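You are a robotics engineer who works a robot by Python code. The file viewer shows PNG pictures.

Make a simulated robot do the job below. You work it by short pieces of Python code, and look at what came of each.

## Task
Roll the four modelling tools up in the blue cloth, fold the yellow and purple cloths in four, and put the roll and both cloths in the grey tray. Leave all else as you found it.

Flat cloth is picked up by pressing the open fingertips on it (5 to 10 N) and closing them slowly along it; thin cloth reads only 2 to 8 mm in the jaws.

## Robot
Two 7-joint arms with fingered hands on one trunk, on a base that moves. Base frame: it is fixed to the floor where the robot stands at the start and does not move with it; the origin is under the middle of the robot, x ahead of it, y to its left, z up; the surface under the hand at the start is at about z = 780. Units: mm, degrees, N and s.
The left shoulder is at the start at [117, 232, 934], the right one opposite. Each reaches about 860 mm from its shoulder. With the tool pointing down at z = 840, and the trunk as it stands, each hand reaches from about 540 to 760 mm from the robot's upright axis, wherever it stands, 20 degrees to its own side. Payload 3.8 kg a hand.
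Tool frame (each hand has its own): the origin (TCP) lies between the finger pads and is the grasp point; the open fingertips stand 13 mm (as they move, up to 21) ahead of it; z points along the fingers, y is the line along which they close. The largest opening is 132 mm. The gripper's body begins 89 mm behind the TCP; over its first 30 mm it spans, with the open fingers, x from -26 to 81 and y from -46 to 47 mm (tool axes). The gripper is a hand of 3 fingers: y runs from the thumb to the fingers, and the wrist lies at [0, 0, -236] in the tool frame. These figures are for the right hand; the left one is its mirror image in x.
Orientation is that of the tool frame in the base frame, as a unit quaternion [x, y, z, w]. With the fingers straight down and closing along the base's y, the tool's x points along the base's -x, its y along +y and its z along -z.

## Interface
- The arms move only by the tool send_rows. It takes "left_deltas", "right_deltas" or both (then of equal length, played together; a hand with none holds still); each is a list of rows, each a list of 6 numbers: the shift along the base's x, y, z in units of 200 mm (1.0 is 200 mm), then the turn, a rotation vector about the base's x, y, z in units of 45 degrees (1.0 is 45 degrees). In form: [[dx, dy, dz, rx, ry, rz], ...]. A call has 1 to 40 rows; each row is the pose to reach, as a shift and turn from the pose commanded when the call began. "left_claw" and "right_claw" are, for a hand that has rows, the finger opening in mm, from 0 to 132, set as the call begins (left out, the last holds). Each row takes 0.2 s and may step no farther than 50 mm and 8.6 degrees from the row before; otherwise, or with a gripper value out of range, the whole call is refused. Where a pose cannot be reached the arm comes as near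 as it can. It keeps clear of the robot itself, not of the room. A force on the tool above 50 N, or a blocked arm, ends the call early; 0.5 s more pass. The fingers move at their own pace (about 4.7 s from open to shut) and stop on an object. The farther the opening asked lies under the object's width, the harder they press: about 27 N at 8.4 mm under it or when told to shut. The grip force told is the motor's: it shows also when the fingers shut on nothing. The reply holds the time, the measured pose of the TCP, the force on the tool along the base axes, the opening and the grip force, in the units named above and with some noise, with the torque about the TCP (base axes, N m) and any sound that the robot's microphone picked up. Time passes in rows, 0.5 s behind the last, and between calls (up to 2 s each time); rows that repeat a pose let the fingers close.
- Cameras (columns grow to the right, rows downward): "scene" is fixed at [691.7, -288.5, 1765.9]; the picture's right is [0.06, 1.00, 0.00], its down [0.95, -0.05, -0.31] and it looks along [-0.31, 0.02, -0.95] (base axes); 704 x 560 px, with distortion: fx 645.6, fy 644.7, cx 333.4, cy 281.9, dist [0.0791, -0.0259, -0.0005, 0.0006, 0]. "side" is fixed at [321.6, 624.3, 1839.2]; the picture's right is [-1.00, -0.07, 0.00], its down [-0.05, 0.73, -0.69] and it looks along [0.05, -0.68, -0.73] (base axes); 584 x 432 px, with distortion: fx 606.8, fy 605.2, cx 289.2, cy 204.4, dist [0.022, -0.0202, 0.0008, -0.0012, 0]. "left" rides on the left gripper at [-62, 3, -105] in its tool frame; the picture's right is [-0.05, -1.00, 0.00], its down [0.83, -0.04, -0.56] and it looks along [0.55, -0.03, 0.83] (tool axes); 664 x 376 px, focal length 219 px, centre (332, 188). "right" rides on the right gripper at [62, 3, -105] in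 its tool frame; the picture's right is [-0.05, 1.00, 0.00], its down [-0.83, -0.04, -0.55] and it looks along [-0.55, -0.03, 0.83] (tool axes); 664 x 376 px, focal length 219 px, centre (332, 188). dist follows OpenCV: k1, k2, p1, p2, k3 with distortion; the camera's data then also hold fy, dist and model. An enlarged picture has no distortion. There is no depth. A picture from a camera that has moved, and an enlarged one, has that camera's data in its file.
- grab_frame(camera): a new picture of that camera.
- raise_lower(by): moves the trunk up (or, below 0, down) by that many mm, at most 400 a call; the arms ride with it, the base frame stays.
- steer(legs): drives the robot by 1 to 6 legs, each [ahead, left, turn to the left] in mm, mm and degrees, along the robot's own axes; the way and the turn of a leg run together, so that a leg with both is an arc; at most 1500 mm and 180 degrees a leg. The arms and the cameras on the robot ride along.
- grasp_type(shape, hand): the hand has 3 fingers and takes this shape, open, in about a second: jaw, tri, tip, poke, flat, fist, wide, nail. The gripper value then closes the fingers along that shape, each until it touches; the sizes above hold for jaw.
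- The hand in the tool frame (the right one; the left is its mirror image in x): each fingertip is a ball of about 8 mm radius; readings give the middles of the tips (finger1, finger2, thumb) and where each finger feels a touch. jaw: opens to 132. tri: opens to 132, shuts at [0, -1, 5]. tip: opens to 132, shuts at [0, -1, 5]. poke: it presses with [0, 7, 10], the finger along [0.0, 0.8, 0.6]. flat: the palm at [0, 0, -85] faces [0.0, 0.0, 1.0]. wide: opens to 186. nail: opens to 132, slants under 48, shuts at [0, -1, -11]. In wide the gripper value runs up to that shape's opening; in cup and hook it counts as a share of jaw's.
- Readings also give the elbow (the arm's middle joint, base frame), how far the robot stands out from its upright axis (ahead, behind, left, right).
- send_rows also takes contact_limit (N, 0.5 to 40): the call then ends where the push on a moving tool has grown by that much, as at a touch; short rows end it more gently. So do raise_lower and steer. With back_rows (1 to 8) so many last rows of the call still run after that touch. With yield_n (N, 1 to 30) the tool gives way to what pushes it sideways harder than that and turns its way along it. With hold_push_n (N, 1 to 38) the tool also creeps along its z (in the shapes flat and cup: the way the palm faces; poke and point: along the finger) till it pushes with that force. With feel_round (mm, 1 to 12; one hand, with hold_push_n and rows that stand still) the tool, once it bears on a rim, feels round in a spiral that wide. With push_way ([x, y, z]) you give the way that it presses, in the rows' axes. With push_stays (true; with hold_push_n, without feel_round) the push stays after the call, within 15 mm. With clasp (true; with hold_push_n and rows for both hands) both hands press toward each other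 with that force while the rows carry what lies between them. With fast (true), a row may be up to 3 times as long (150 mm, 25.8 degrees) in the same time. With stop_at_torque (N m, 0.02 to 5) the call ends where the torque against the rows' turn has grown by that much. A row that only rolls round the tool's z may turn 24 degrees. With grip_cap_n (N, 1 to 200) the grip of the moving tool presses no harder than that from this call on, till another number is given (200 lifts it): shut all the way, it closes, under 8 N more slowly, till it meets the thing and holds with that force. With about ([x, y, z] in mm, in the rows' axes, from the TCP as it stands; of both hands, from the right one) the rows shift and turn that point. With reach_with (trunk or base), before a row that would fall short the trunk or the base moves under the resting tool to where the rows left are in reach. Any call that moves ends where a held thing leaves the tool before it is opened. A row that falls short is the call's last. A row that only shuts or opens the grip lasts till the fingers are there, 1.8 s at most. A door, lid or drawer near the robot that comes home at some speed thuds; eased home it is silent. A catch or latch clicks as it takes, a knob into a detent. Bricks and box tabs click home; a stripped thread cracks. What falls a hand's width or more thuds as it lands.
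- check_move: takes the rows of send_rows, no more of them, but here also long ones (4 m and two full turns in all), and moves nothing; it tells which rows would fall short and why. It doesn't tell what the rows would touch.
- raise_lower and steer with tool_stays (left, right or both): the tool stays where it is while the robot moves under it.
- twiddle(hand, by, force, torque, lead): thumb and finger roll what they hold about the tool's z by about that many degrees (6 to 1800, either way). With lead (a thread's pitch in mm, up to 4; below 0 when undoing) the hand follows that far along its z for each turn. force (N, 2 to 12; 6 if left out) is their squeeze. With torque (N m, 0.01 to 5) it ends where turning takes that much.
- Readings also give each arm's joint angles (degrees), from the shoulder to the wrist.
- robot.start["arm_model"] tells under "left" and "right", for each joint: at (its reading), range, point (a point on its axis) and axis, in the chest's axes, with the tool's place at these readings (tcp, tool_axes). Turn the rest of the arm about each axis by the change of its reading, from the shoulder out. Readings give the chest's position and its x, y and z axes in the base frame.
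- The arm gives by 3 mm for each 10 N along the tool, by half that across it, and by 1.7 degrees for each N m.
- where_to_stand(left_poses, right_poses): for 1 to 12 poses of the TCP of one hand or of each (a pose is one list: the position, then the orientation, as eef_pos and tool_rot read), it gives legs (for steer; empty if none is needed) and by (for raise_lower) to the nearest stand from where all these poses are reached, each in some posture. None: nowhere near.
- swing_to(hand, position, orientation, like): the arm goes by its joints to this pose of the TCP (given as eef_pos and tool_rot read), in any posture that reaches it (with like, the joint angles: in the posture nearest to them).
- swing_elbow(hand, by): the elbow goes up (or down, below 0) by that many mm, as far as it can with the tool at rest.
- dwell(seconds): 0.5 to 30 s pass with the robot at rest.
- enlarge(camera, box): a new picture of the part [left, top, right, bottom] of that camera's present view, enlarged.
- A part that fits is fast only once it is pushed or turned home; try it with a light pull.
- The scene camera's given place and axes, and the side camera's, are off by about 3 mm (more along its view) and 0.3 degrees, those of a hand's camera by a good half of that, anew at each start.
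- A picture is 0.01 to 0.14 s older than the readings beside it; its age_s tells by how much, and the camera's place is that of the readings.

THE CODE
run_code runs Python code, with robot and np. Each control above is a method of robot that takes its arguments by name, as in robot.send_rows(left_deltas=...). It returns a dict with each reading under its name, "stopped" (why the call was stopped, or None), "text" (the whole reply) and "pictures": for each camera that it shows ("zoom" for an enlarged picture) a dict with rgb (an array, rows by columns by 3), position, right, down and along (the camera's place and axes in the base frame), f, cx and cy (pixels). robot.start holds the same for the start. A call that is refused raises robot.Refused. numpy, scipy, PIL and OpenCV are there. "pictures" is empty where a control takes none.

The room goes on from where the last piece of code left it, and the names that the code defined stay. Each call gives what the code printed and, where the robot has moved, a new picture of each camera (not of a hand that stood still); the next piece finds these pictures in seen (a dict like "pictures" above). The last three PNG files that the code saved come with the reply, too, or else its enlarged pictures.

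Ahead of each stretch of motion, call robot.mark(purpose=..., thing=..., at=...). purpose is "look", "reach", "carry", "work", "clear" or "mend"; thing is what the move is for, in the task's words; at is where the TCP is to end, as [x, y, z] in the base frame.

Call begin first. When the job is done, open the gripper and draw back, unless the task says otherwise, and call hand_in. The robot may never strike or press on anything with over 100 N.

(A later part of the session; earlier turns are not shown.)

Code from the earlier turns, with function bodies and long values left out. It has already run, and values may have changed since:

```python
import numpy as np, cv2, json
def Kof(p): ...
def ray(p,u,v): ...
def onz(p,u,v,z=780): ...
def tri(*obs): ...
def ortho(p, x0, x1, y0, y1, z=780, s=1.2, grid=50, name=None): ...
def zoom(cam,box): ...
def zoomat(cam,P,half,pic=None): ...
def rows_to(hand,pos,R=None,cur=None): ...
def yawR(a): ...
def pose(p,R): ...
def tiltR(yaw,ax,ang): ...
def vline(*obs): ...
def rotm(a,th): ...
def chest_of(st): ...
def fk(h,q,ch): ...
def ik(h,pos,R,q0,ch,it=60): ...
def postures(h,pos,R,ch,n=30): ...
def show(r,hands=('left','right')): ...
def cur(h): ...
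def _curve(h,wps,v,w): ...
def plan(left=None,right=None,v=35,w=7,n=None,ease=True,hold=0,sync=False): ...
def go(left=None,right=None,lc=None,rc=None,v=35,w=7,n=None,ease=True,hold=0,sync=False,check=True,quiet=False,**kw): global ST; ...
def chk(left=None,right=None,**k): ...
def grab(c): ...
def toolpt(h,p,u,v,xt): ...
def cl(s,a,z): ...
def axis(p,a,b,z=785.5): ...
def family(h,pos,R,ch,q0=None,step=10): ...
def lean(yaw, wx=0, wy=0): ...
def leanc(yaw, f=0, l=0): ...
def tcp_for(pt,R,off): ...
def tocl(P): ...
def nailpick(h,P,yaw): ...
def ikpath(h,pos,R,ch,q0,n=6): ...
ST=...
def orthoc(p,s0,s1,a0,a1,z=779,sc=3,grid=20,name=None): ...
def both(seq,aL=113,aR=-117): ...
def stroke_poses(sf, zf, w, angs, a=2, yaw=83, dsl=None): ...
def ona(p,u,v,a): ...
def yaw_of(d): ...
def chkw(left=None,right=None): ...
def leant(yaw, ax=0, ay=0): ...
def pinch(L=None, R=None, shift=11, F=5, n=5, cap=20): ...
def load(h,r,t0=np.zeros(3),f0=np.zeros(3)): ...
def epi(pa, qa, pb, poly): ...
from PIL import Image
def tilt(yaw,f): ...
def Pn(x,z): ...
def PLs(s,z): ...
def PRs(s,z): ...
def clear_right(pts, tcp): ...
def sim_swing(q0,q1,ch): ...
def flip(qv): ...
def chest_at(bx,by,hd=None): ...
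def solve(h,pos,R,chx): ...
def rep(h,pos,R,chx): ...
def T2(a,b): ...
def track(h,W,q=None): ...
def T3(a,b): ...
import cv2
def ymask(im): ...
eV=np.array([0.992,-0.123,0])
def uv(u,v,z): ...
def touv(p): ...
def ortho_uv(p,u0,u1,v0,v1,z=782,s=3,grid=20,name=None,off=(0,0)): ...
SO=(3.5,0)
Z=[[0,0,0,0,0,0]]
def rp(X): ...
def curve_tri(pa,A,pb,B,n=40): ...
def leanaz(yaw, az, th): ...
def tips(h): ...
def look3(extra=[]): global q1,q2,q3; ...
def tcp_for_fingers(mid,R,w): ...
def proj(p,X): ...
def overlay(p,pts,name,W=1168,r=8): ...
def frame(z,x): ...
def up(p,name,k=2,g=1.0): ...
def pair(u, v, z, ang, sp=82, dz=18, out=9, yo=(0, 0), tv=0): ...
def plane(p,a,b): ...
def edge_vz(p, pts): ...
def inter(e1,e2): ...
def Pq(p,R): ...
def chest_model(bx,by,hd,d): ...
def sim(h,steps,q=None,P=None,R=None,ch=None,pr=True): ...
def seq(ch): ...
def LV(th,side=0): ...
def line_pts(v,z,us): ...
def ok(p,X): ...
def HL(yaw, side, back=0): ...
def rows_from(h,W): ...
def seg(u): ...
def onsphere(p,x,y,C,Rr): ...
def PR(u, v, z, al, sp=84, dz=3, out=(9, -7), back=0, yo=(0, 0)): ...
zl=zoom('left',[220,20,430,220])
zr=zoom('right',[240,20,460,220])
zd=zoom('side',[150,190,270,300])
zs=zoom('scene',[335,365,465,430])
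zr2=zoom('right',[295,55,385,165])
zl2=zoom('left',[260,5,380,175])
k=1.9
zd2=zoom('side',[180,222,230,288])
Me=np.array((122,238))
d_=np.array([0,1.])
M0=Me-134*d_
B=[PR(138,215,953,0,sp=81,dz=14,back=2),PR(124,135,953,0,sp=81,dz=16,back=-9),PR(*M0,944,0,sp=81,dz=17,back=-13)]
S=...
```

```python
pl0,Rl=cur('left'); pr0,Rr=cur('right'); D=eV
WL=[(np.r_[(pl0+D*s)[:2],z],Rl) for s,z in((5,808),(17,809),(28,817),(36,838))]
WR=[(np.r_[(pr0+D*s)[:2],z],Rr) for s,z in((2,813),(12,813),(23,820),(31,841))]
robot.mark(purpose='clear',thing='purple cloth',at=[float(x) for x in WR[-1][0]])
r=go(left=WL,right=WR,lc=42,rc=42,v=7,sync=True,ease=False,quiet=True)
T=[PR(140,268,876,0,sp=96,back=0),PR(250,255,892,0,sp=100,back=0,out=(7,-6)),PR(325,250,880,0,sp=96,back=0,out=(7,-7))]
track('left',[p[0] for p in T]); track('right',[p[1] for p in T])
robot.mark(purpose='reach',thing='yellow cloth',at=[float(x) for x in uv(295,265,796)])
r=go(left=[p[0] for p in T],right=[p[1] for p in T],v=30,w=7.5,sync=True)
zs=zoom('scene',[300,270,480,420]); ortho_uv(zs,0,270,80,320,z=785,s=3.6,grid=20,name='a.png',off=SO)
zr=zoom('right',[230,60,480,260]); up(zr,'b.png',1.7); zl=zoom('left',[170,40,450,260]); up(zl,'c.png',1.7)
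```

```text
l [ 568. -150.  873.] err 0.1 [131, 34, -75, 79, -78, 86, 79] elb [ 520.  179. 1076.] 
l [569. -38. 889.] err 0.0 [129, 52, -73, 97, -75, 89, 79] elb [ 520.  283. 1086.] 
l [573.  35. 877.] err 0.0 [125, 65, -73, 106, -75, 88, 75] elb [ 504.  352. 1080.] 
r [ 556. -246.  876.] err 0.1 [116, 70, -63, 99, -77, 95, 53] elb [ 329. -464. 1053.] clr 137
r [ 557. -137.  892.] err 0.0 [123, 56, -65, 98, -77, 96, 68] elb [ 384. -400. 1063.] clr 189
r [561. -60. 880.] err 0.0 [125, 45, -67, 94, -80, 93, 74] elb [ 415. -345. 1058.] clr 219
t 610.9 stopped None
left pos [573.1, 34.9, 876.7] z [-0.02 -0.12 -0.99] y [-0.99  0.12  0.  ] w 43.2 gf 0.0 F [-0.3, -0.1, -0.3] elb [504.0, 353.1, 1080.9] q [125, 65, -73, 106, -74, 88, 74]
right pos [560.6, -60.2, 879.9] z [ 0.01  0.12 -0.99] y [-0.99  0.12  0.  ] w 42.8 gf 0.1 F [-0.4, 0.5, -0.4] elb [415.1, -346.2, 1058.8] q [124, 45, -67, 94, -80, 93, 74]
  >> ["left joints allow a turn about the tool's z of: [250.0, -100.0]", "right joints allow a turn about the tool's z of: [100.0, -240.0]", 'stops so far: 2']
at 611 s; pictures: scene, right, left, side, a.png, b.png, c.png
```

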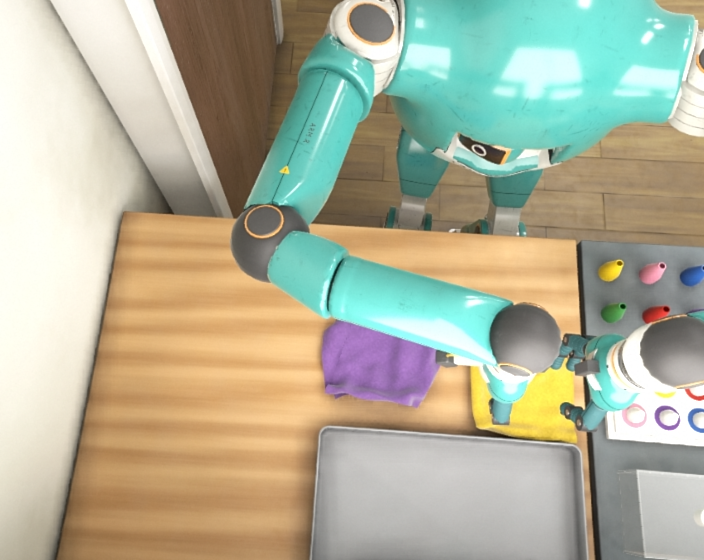

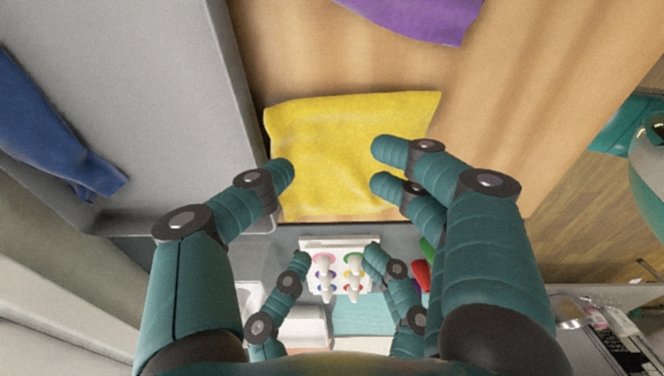

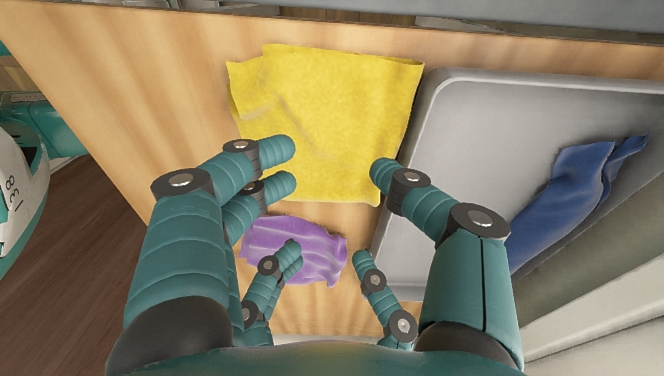

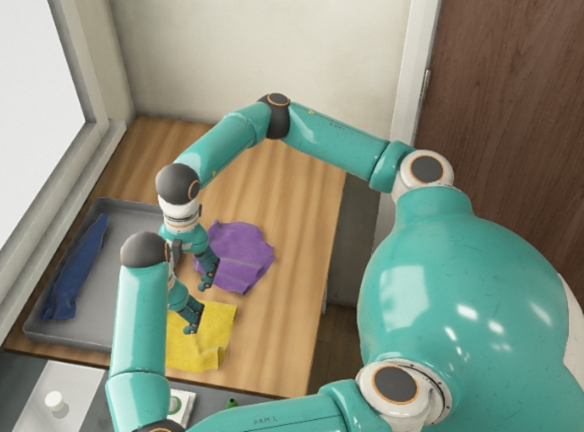

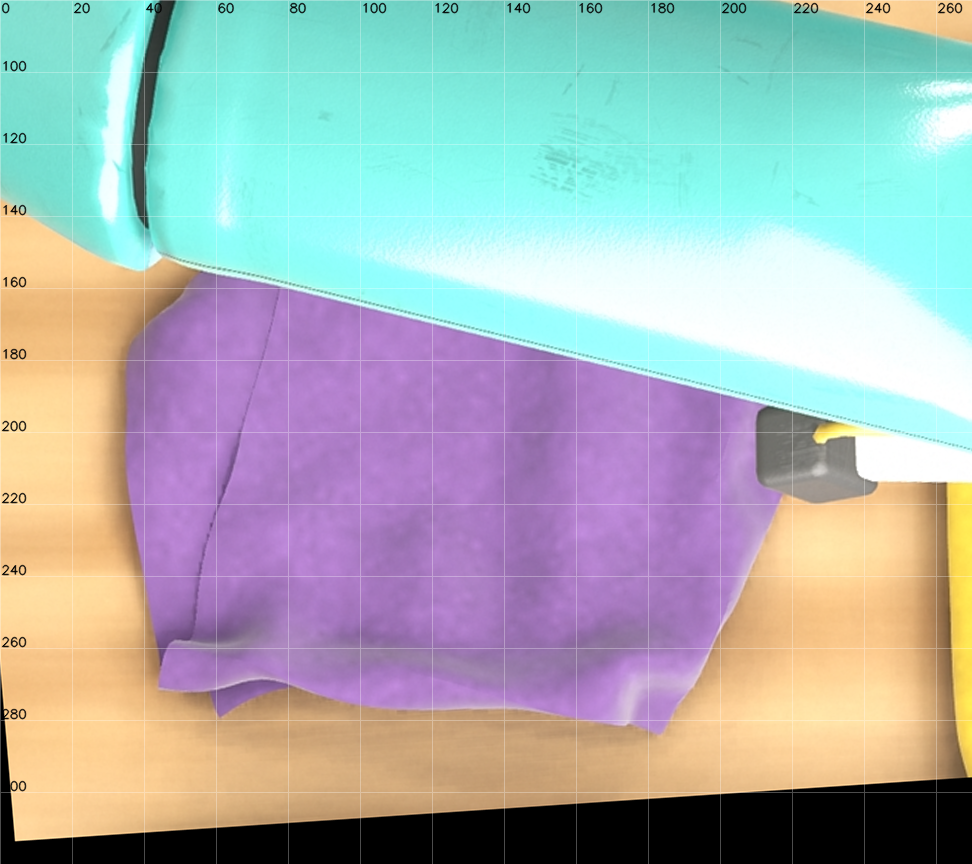

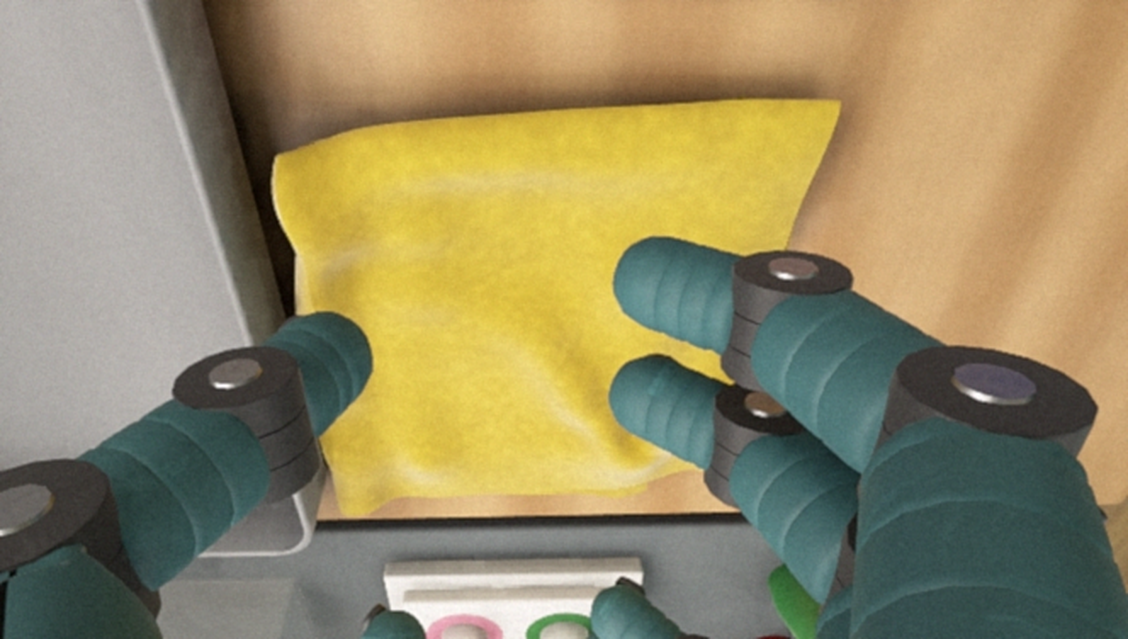

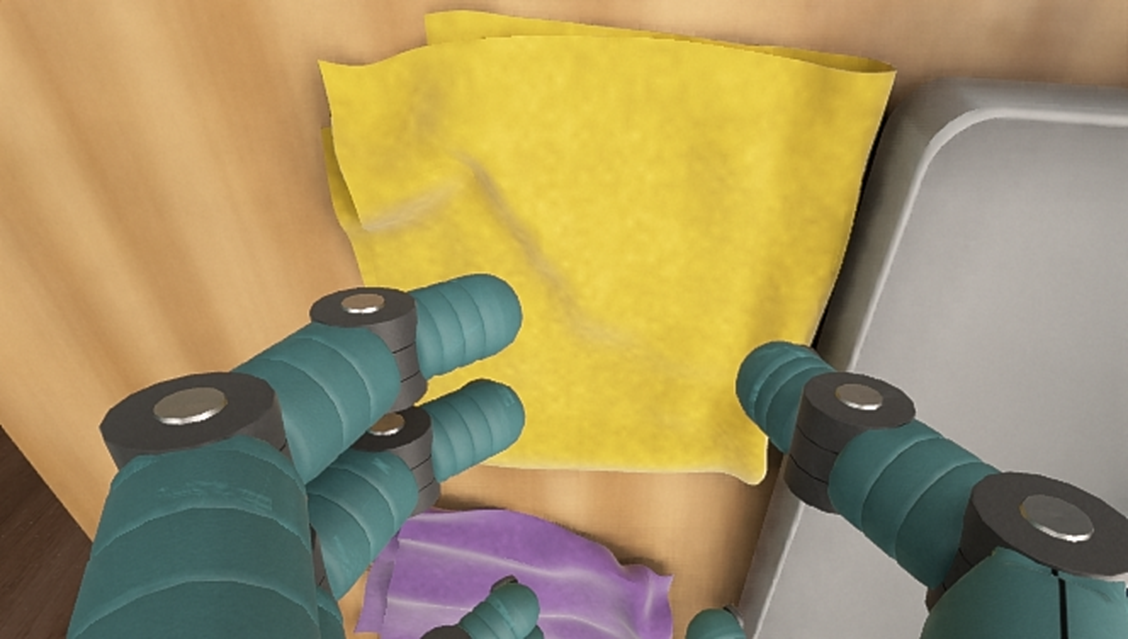

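```python
zl2=zoom('left',[215,30,440,130]); im=zl2['rgb'].astype(float)
def enh(p,name,k=1.8,ch=None,lo=2,hi=98):
    a=p['rgb'].astype(float); m=(a[...,0]>a[...,2]*1.9)&(a[...,1]>a[...,2]*1.7) if ch is None else ch(a)
    g=cv2.GaussianBlur(a.mean(2),(0,0),1.2); l,h=np.percentile(g[m],[lo,hi]); g=np.clip((g-l)/(h-l),0,1)*255
    Image.fromarray(g.astype(np.uint8)).resize((int(a.shape[1]*k),int(a.shape[0]*k)),Image.LANCZOS).save(name)
up(zl2,'a.png',1.9)
zl=zoom('left',[200,30,440,215]); enh(zl,'b.png',1.9,lo=1,hi=99)
a=ortho_uv(zl,250,430,150,330,z=785,s=5,grid=10,name='c.png')
```

```text
at 611 s; pictures: a.png, b.png, c.png
```

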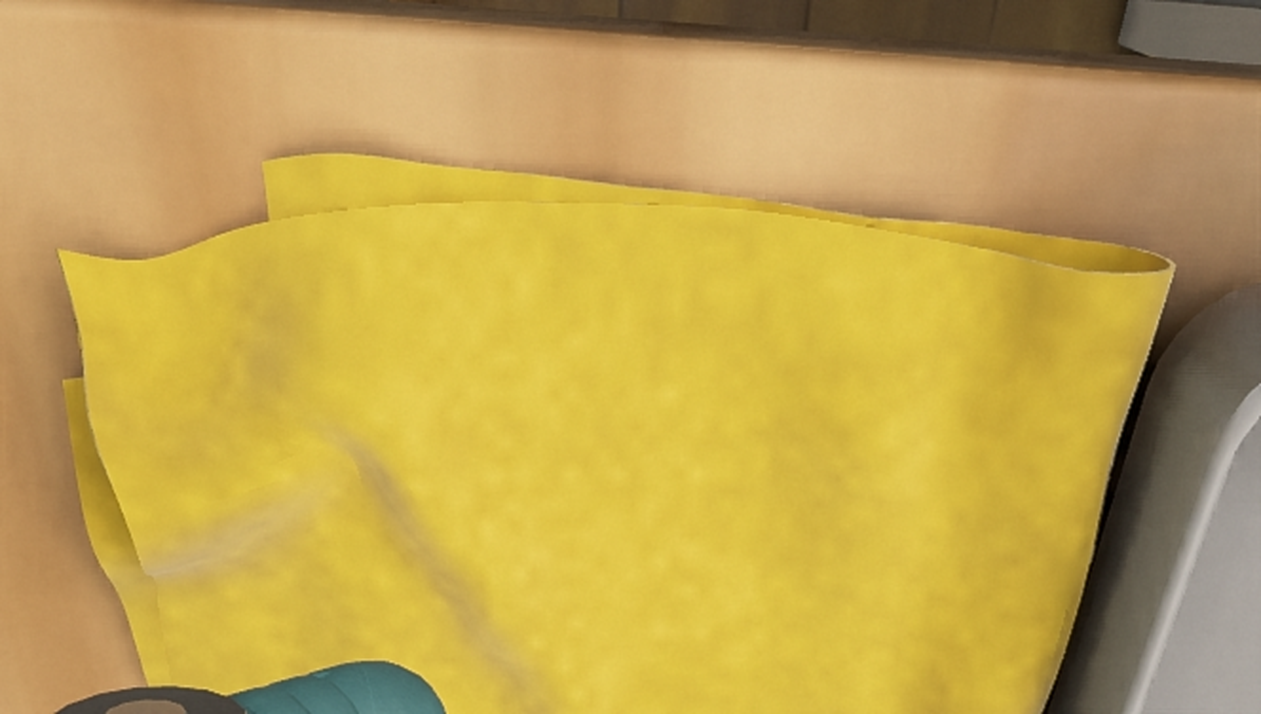

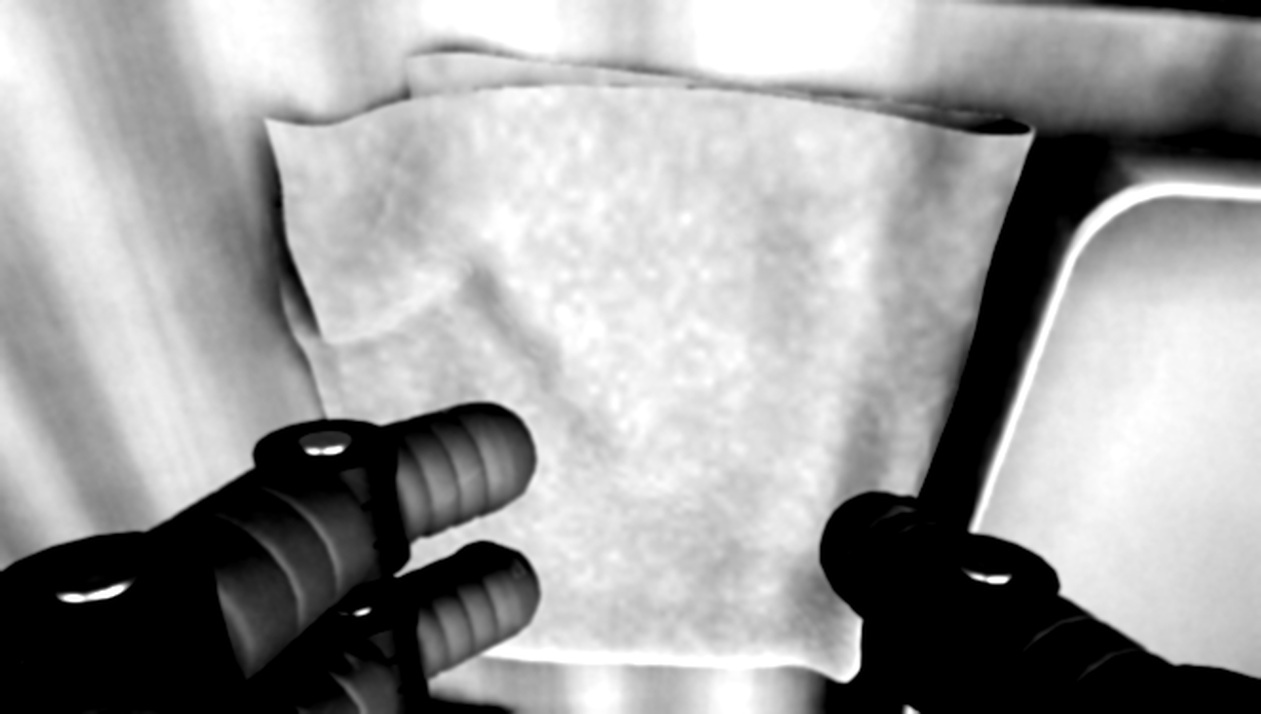

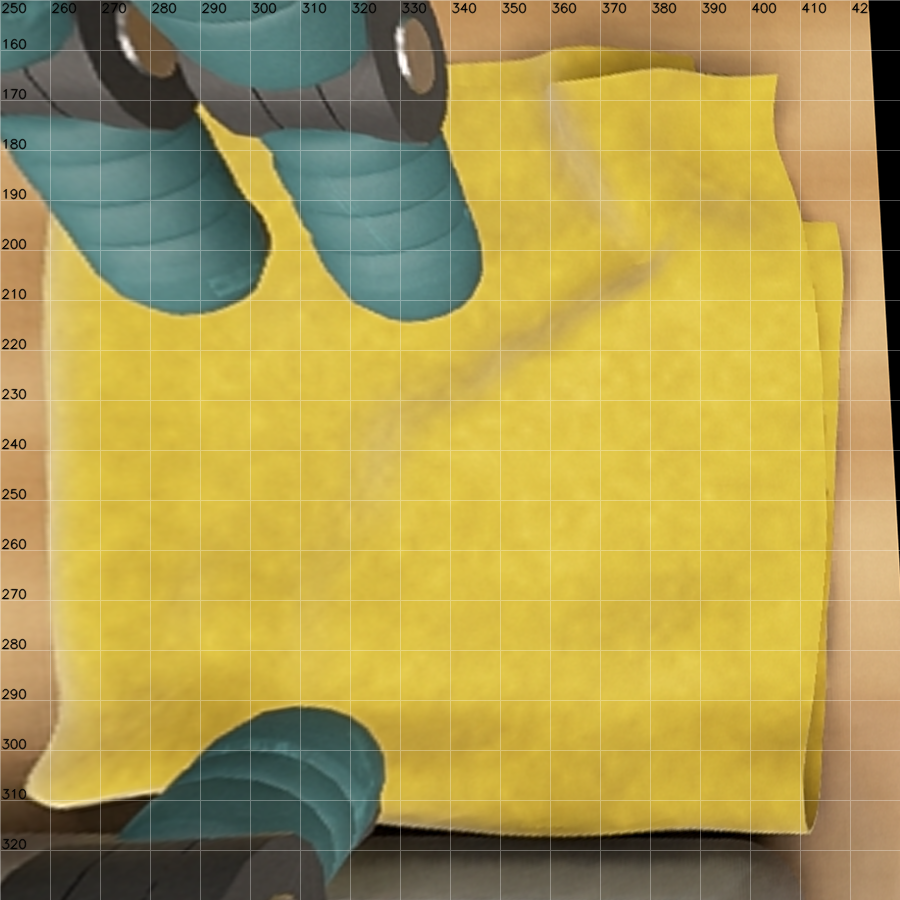

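```python
zr=zoom('right',[290,225,450,320]); up(zr,'a.png',1.7)
zs=zoom('scene',[590,340,704,520]); up(zs,'b.png',1.5)
p0=robot.start['pictures']; up(p0['side'],'c.png',2)
```

```text
at 611 s; pictures: a.png, b.png, c.png
```

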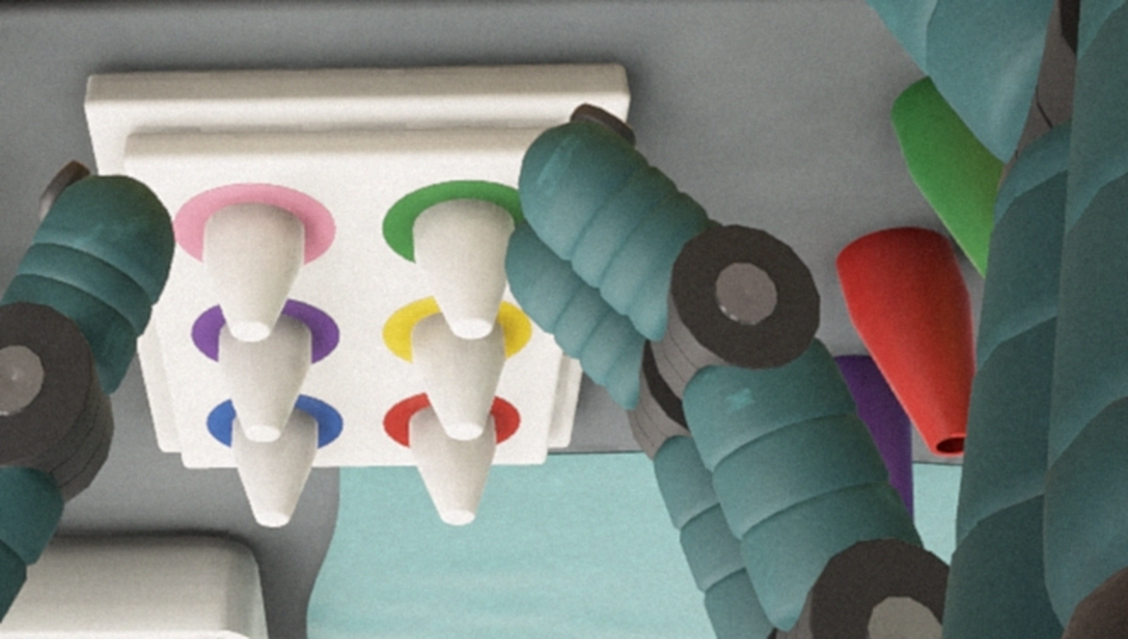

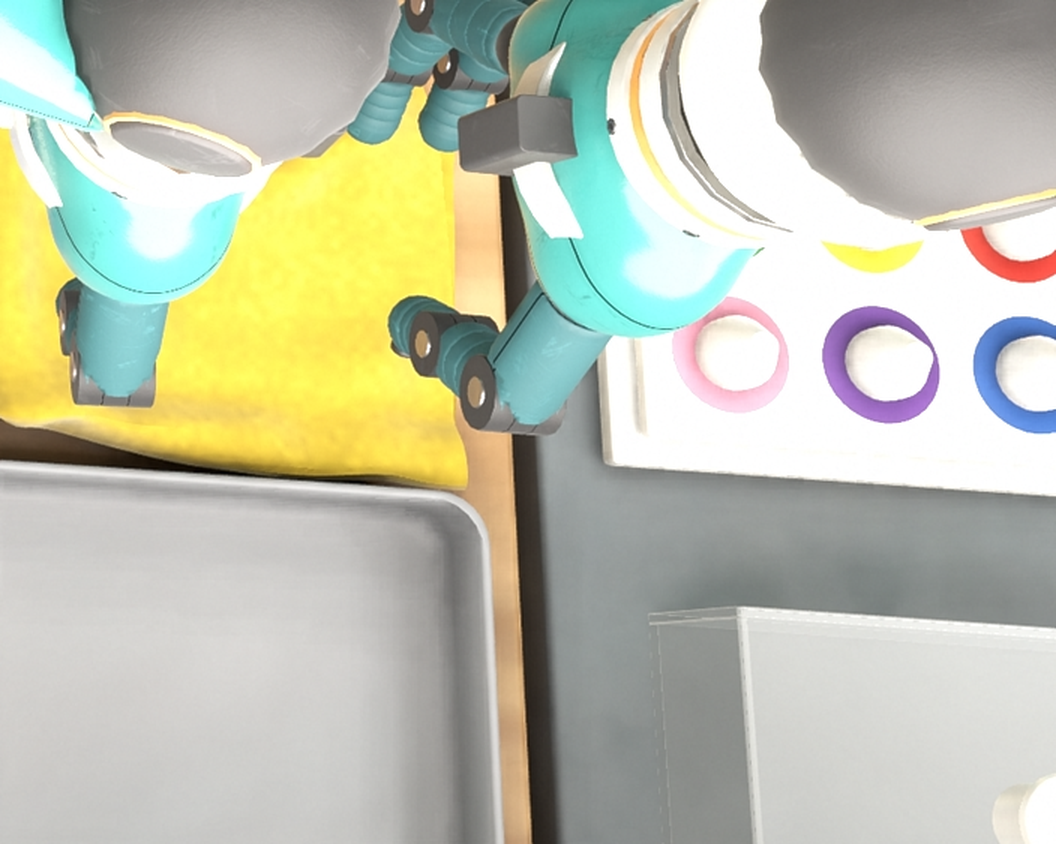

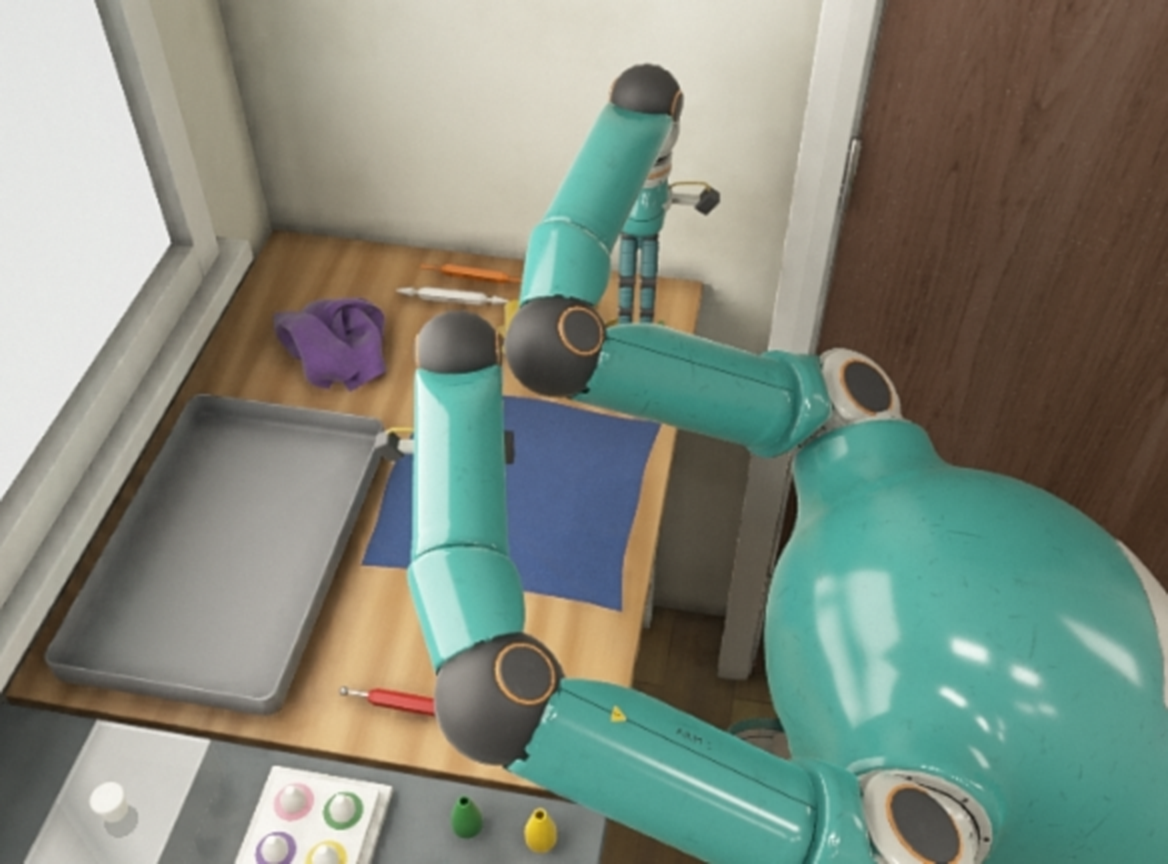

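```python
print('peg tip',rp(tri((zr,250/1.7,329/1.7),(zs,769/1.5,347/1.5))))
print('clear box top corner',rp(tri((zs,740/1.5,609/1.5),(p0['side'],210/2,741/2))))
```

```text
peg tip ([495.0, 270.0], np.float64(820.9), [0.7, 0.7])
clear box top corner ([470.0, 349.0], np.float64(847.1), [0.6, 0.6])
at 611 s; pictures: none, as the robot has not moved
```

```python
K=[PR(335,261,838,0,sp=88,dz=2,out=(7,-7),back=0),PR(336.5,264.5,818,0,sp=86,dz=2,out=(7,-7),back=-1),PR(336.5,264.5,805,0,sp=86,dz=2,out=(7,-7),back=-1)]
r=go(left=[p[0] for p in K],right=[p[1] for p in K],v=16,sync=True)
for h in('left','right'): print([np.r_[touv(t),t[2]].round(0) for t in tips(h)])
up(zoom('left',[200,50,500,270]),'a.png',1.6); up(zoom('right',[160,50,480,270]),'b.png',1.6)
```

```text
t 612.5 stopped None
left pos [587.7, 39.8, 802.9] z [-0.03 -0.12 -0.99] y [-0.99  0.12  0.01] w 43.2 gf 0.1 F [-0.3, -0.1, -0.4] elb [510.0, 353.8, 1045.1] q [118, 64, -76, 106, -81, 82, 72]
right pos [577.7, -45.8, 804.5] z [ 0.    0.12 -0.99] y [-0.99  0.13  0.01] w 42.8 gf 0.0 F [-0.5, 0.3, -0.4] elb [423.9, -331.0, 1019.0] q [119, 41, -71, 90, -86, 87, 72]
  >> ["left joints allow a turn about the tool's z of: [240.0, -100.0]", "right joints allow a turn about the tool's z of: [100.0, -240.0]", 'stops so far: 2']
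[array([390., 235., 796.]), array([367., 234., 800.]), array([378., 295., 799.])]
[array([281., 236., 798.]), array([305., 235., 801.]), array([293., 295., 800.])]
at 612 s; pictures: scene, right, left, side, a.png, b.png
```

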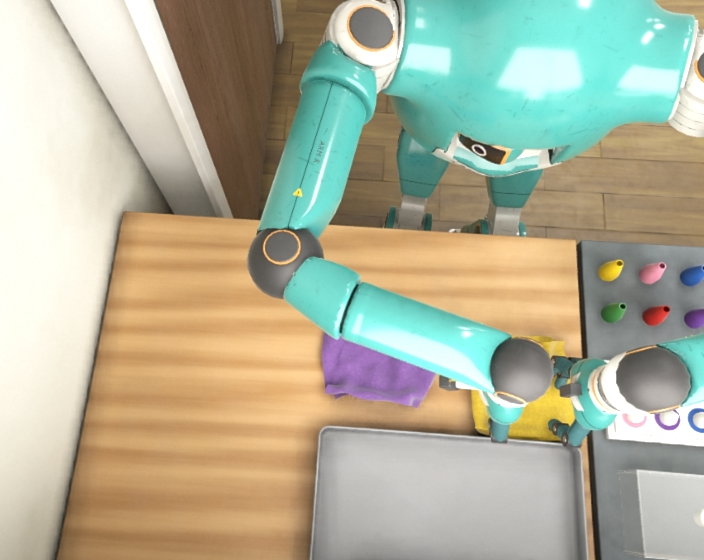

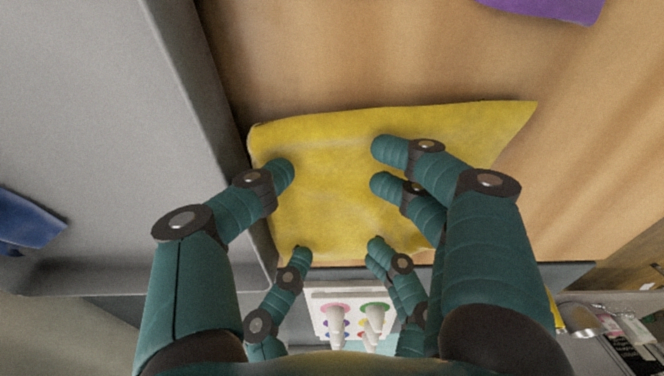

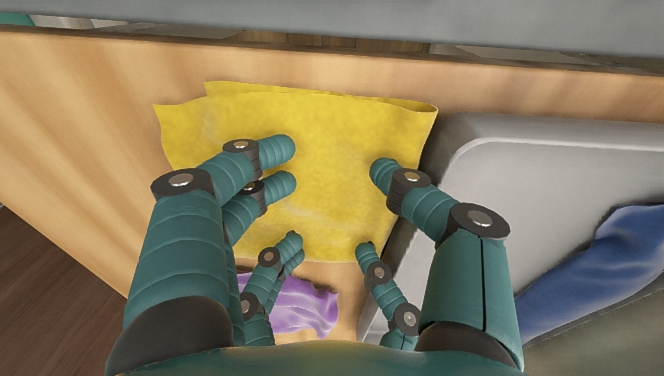

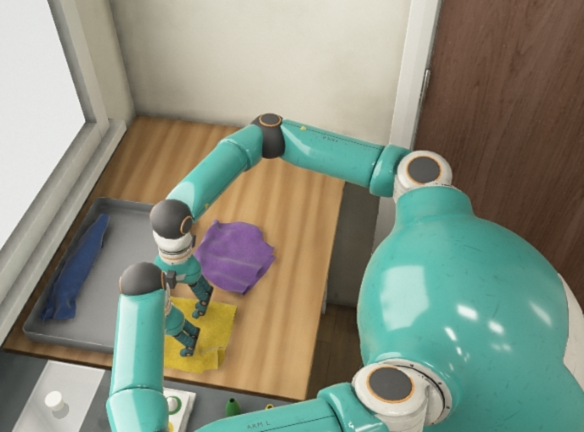

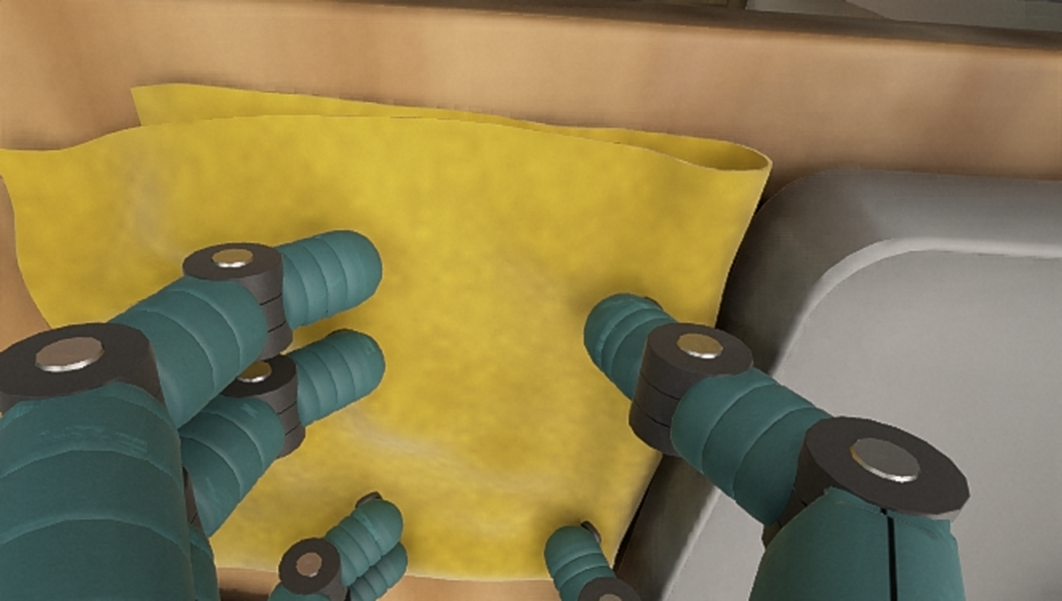

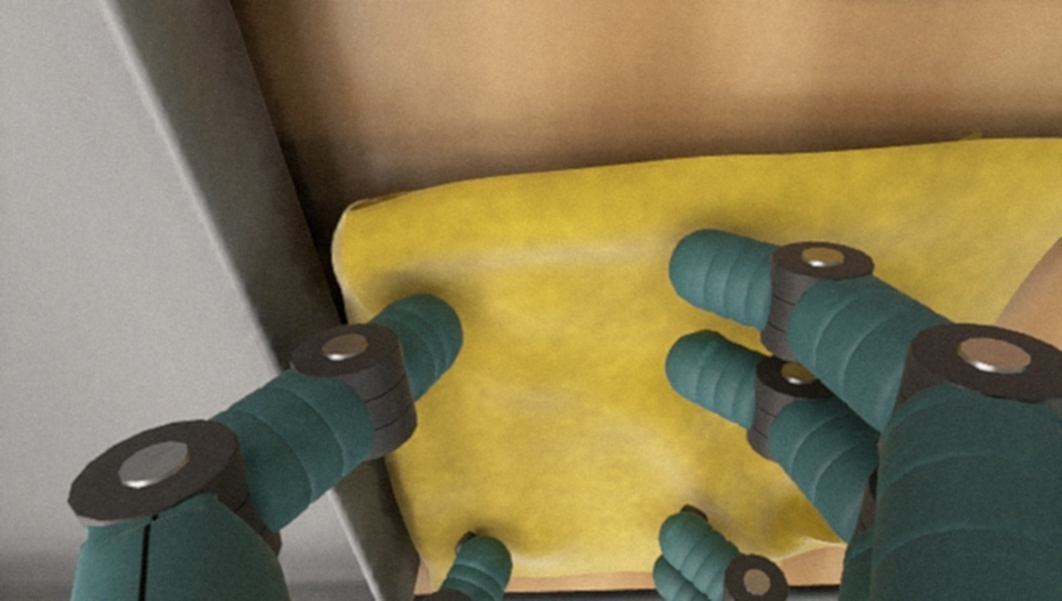

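```python
r=go(left=[uv(379.5,264.5,798)],right=[uv(293.5,264.5,799)],n=1,hold=3,hold_push_n=6)
r=robot.send_rows(left_deltas=Z*10,right_deltas=Z*10,left_claw=0,right_claw=0,grip_cap_n=20,hold_push_n=6); ST.update(r); show(r)
print(ST['left_fingertips'],ST['right_fingertips'])
up(zoom('left',[170,50,450,270]),'a.png',1.7); up(zoom('right',[230,60,520,270]),'b.png',1.7); up(zoom('side',[140,280,250,380]),'c.png',1.7)
```

```text
t 613.6 stopped None
left pos [587.4, 39.3, 793.7] z [-0.03 -0.12 -0.99] y [-0.99  0.12  0.01] w 43.2 gf 0.1 F [-0.5, 0.6, 6.4] elb [510.2, 353.0, 1040.0] q [117, 63, -76, 105, -82, 81, 72]
right pos [576.9, -44.4, 796.1] z [ 0.    0.12 -0.99] y [-0.99  0.13  0.01] w 42.8 gf 0.0 F [-0.8, 0.0, 6.9] elb [425.0, -329.9, 1013.9] q [118, 40, -71, 90, -86, 87, 72]
  >> ["left joints allow a turn about the tool's z of: [240.0, -100.0]", "right joints allow a turn about the tool's z of: [100.0, -240.0]", 'stops so far: 2']
t 618.3 stopped None
left pos [587.7, 38.7, 793.7] z [-0.02 -0.12 -0.99] y [-0.99  0.12  0.01] w 0.0 gf 20.6 F [-1.5, -0.7, 5.7] elb [509.9, 354.0, 1039.1] q [116, 63, -76, 105, -82, 81, 72]
right pos [576.8, -43.4, 796.7] z [ 0.    0.13 -0.99] y [-0.99  0.12  0.01] w 2.2 gf 19.5 F [-1.4, 1.3, 5.2] elb [424.9, -331.0, 1013.9] q [118, 40, -71, 90, -86, 86, 72]
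[[-11.3, 13.0, 2.0], [11.9, 4.6, 7.7], [0.5, -1.5, 3.7]] [[12.0, 10.3, 4.2], [-12.0, 8.2, 5.8], [-0.1, -9.6, 3.5]]
at 618 s; pictures: scene, right, left, side, a.png, b.png, c.png
```

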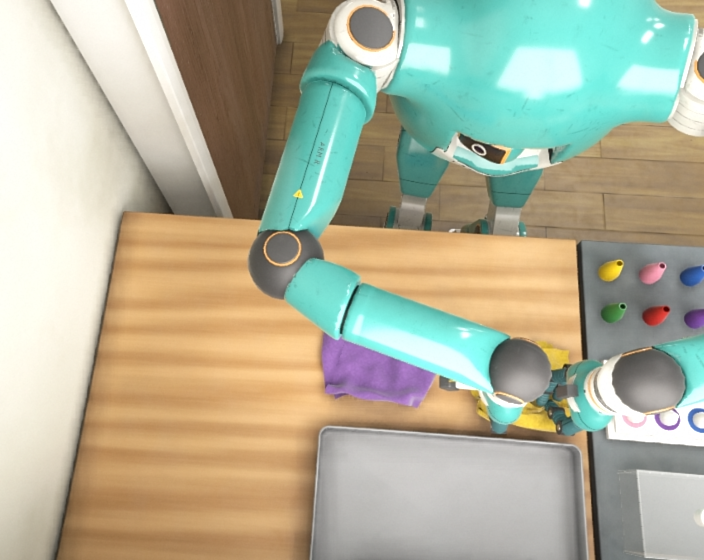

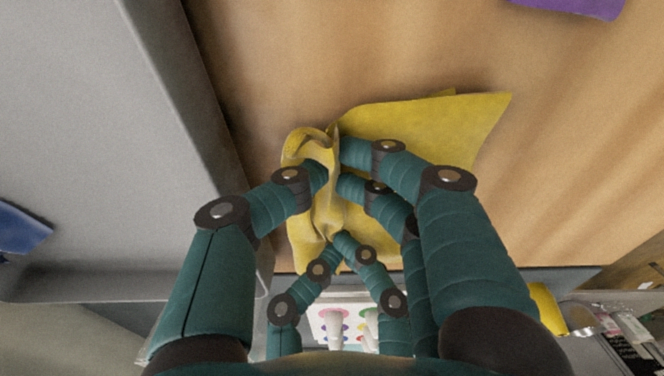

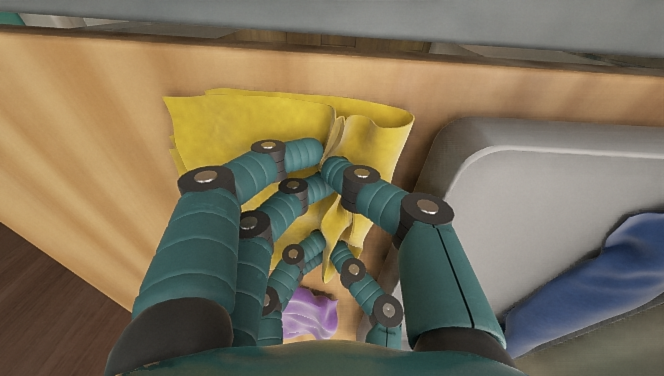

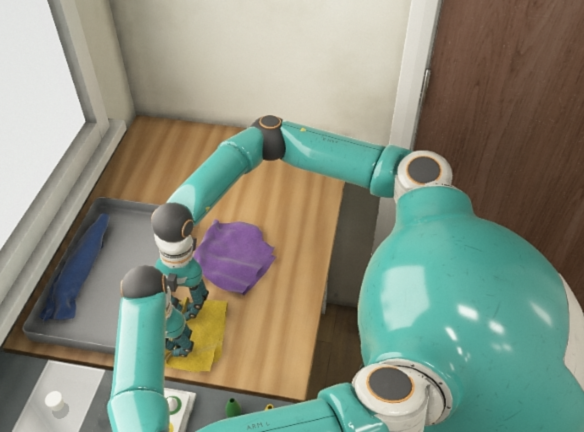

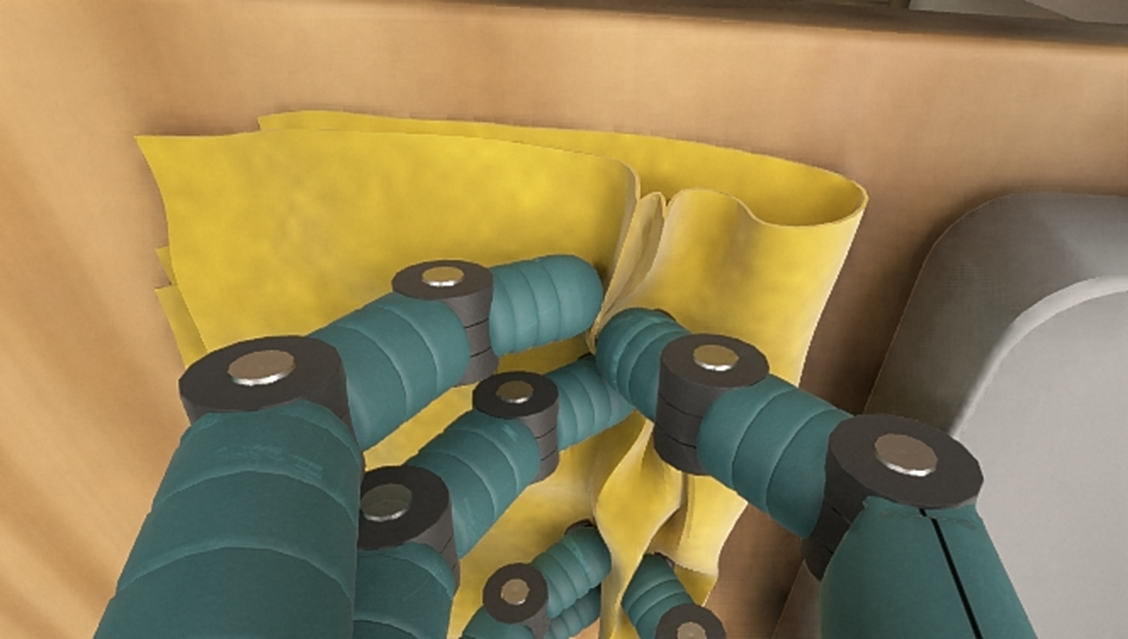

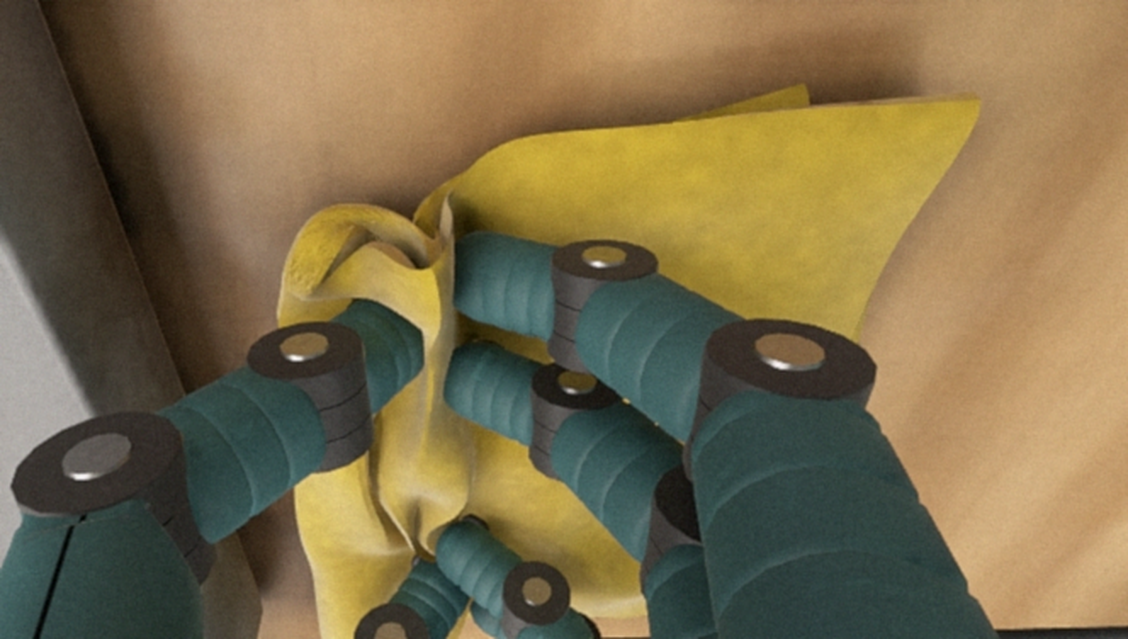

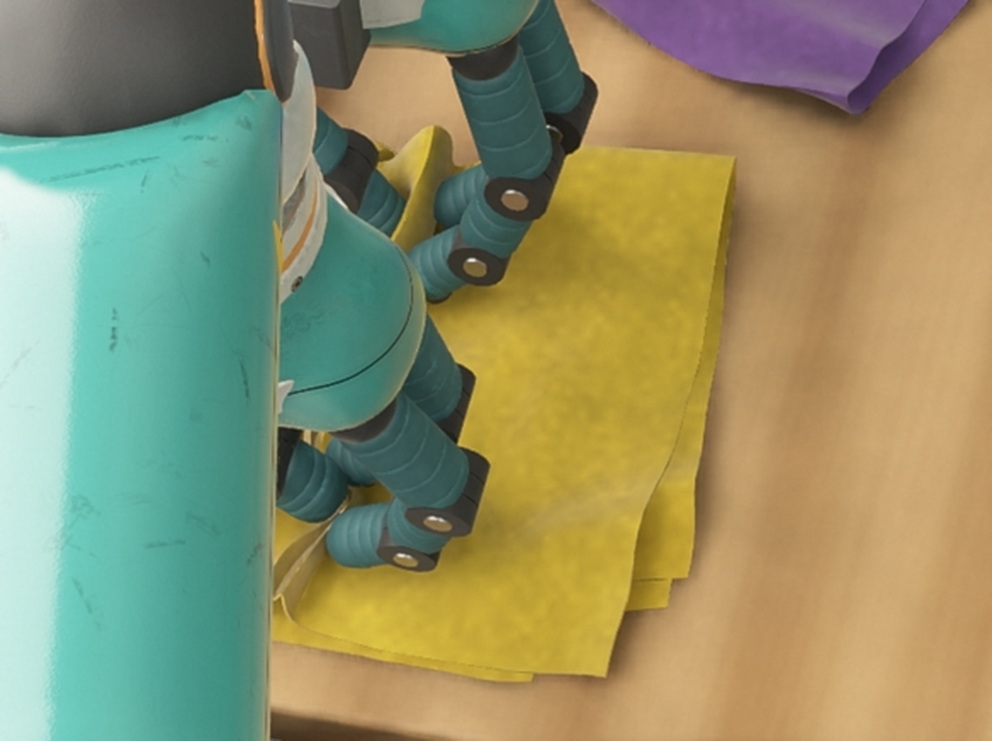

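```python
up(zoom('left',[285,85,420,185]),'a.png',1.9); up(zoom('right',[280,200,380,290]),'b.png',1.9); up(zoom('scene',[500,370,590,440]),'c.png',1.6)
```

```text
at 618 s; pictures: a.png, b.png, c.png
```

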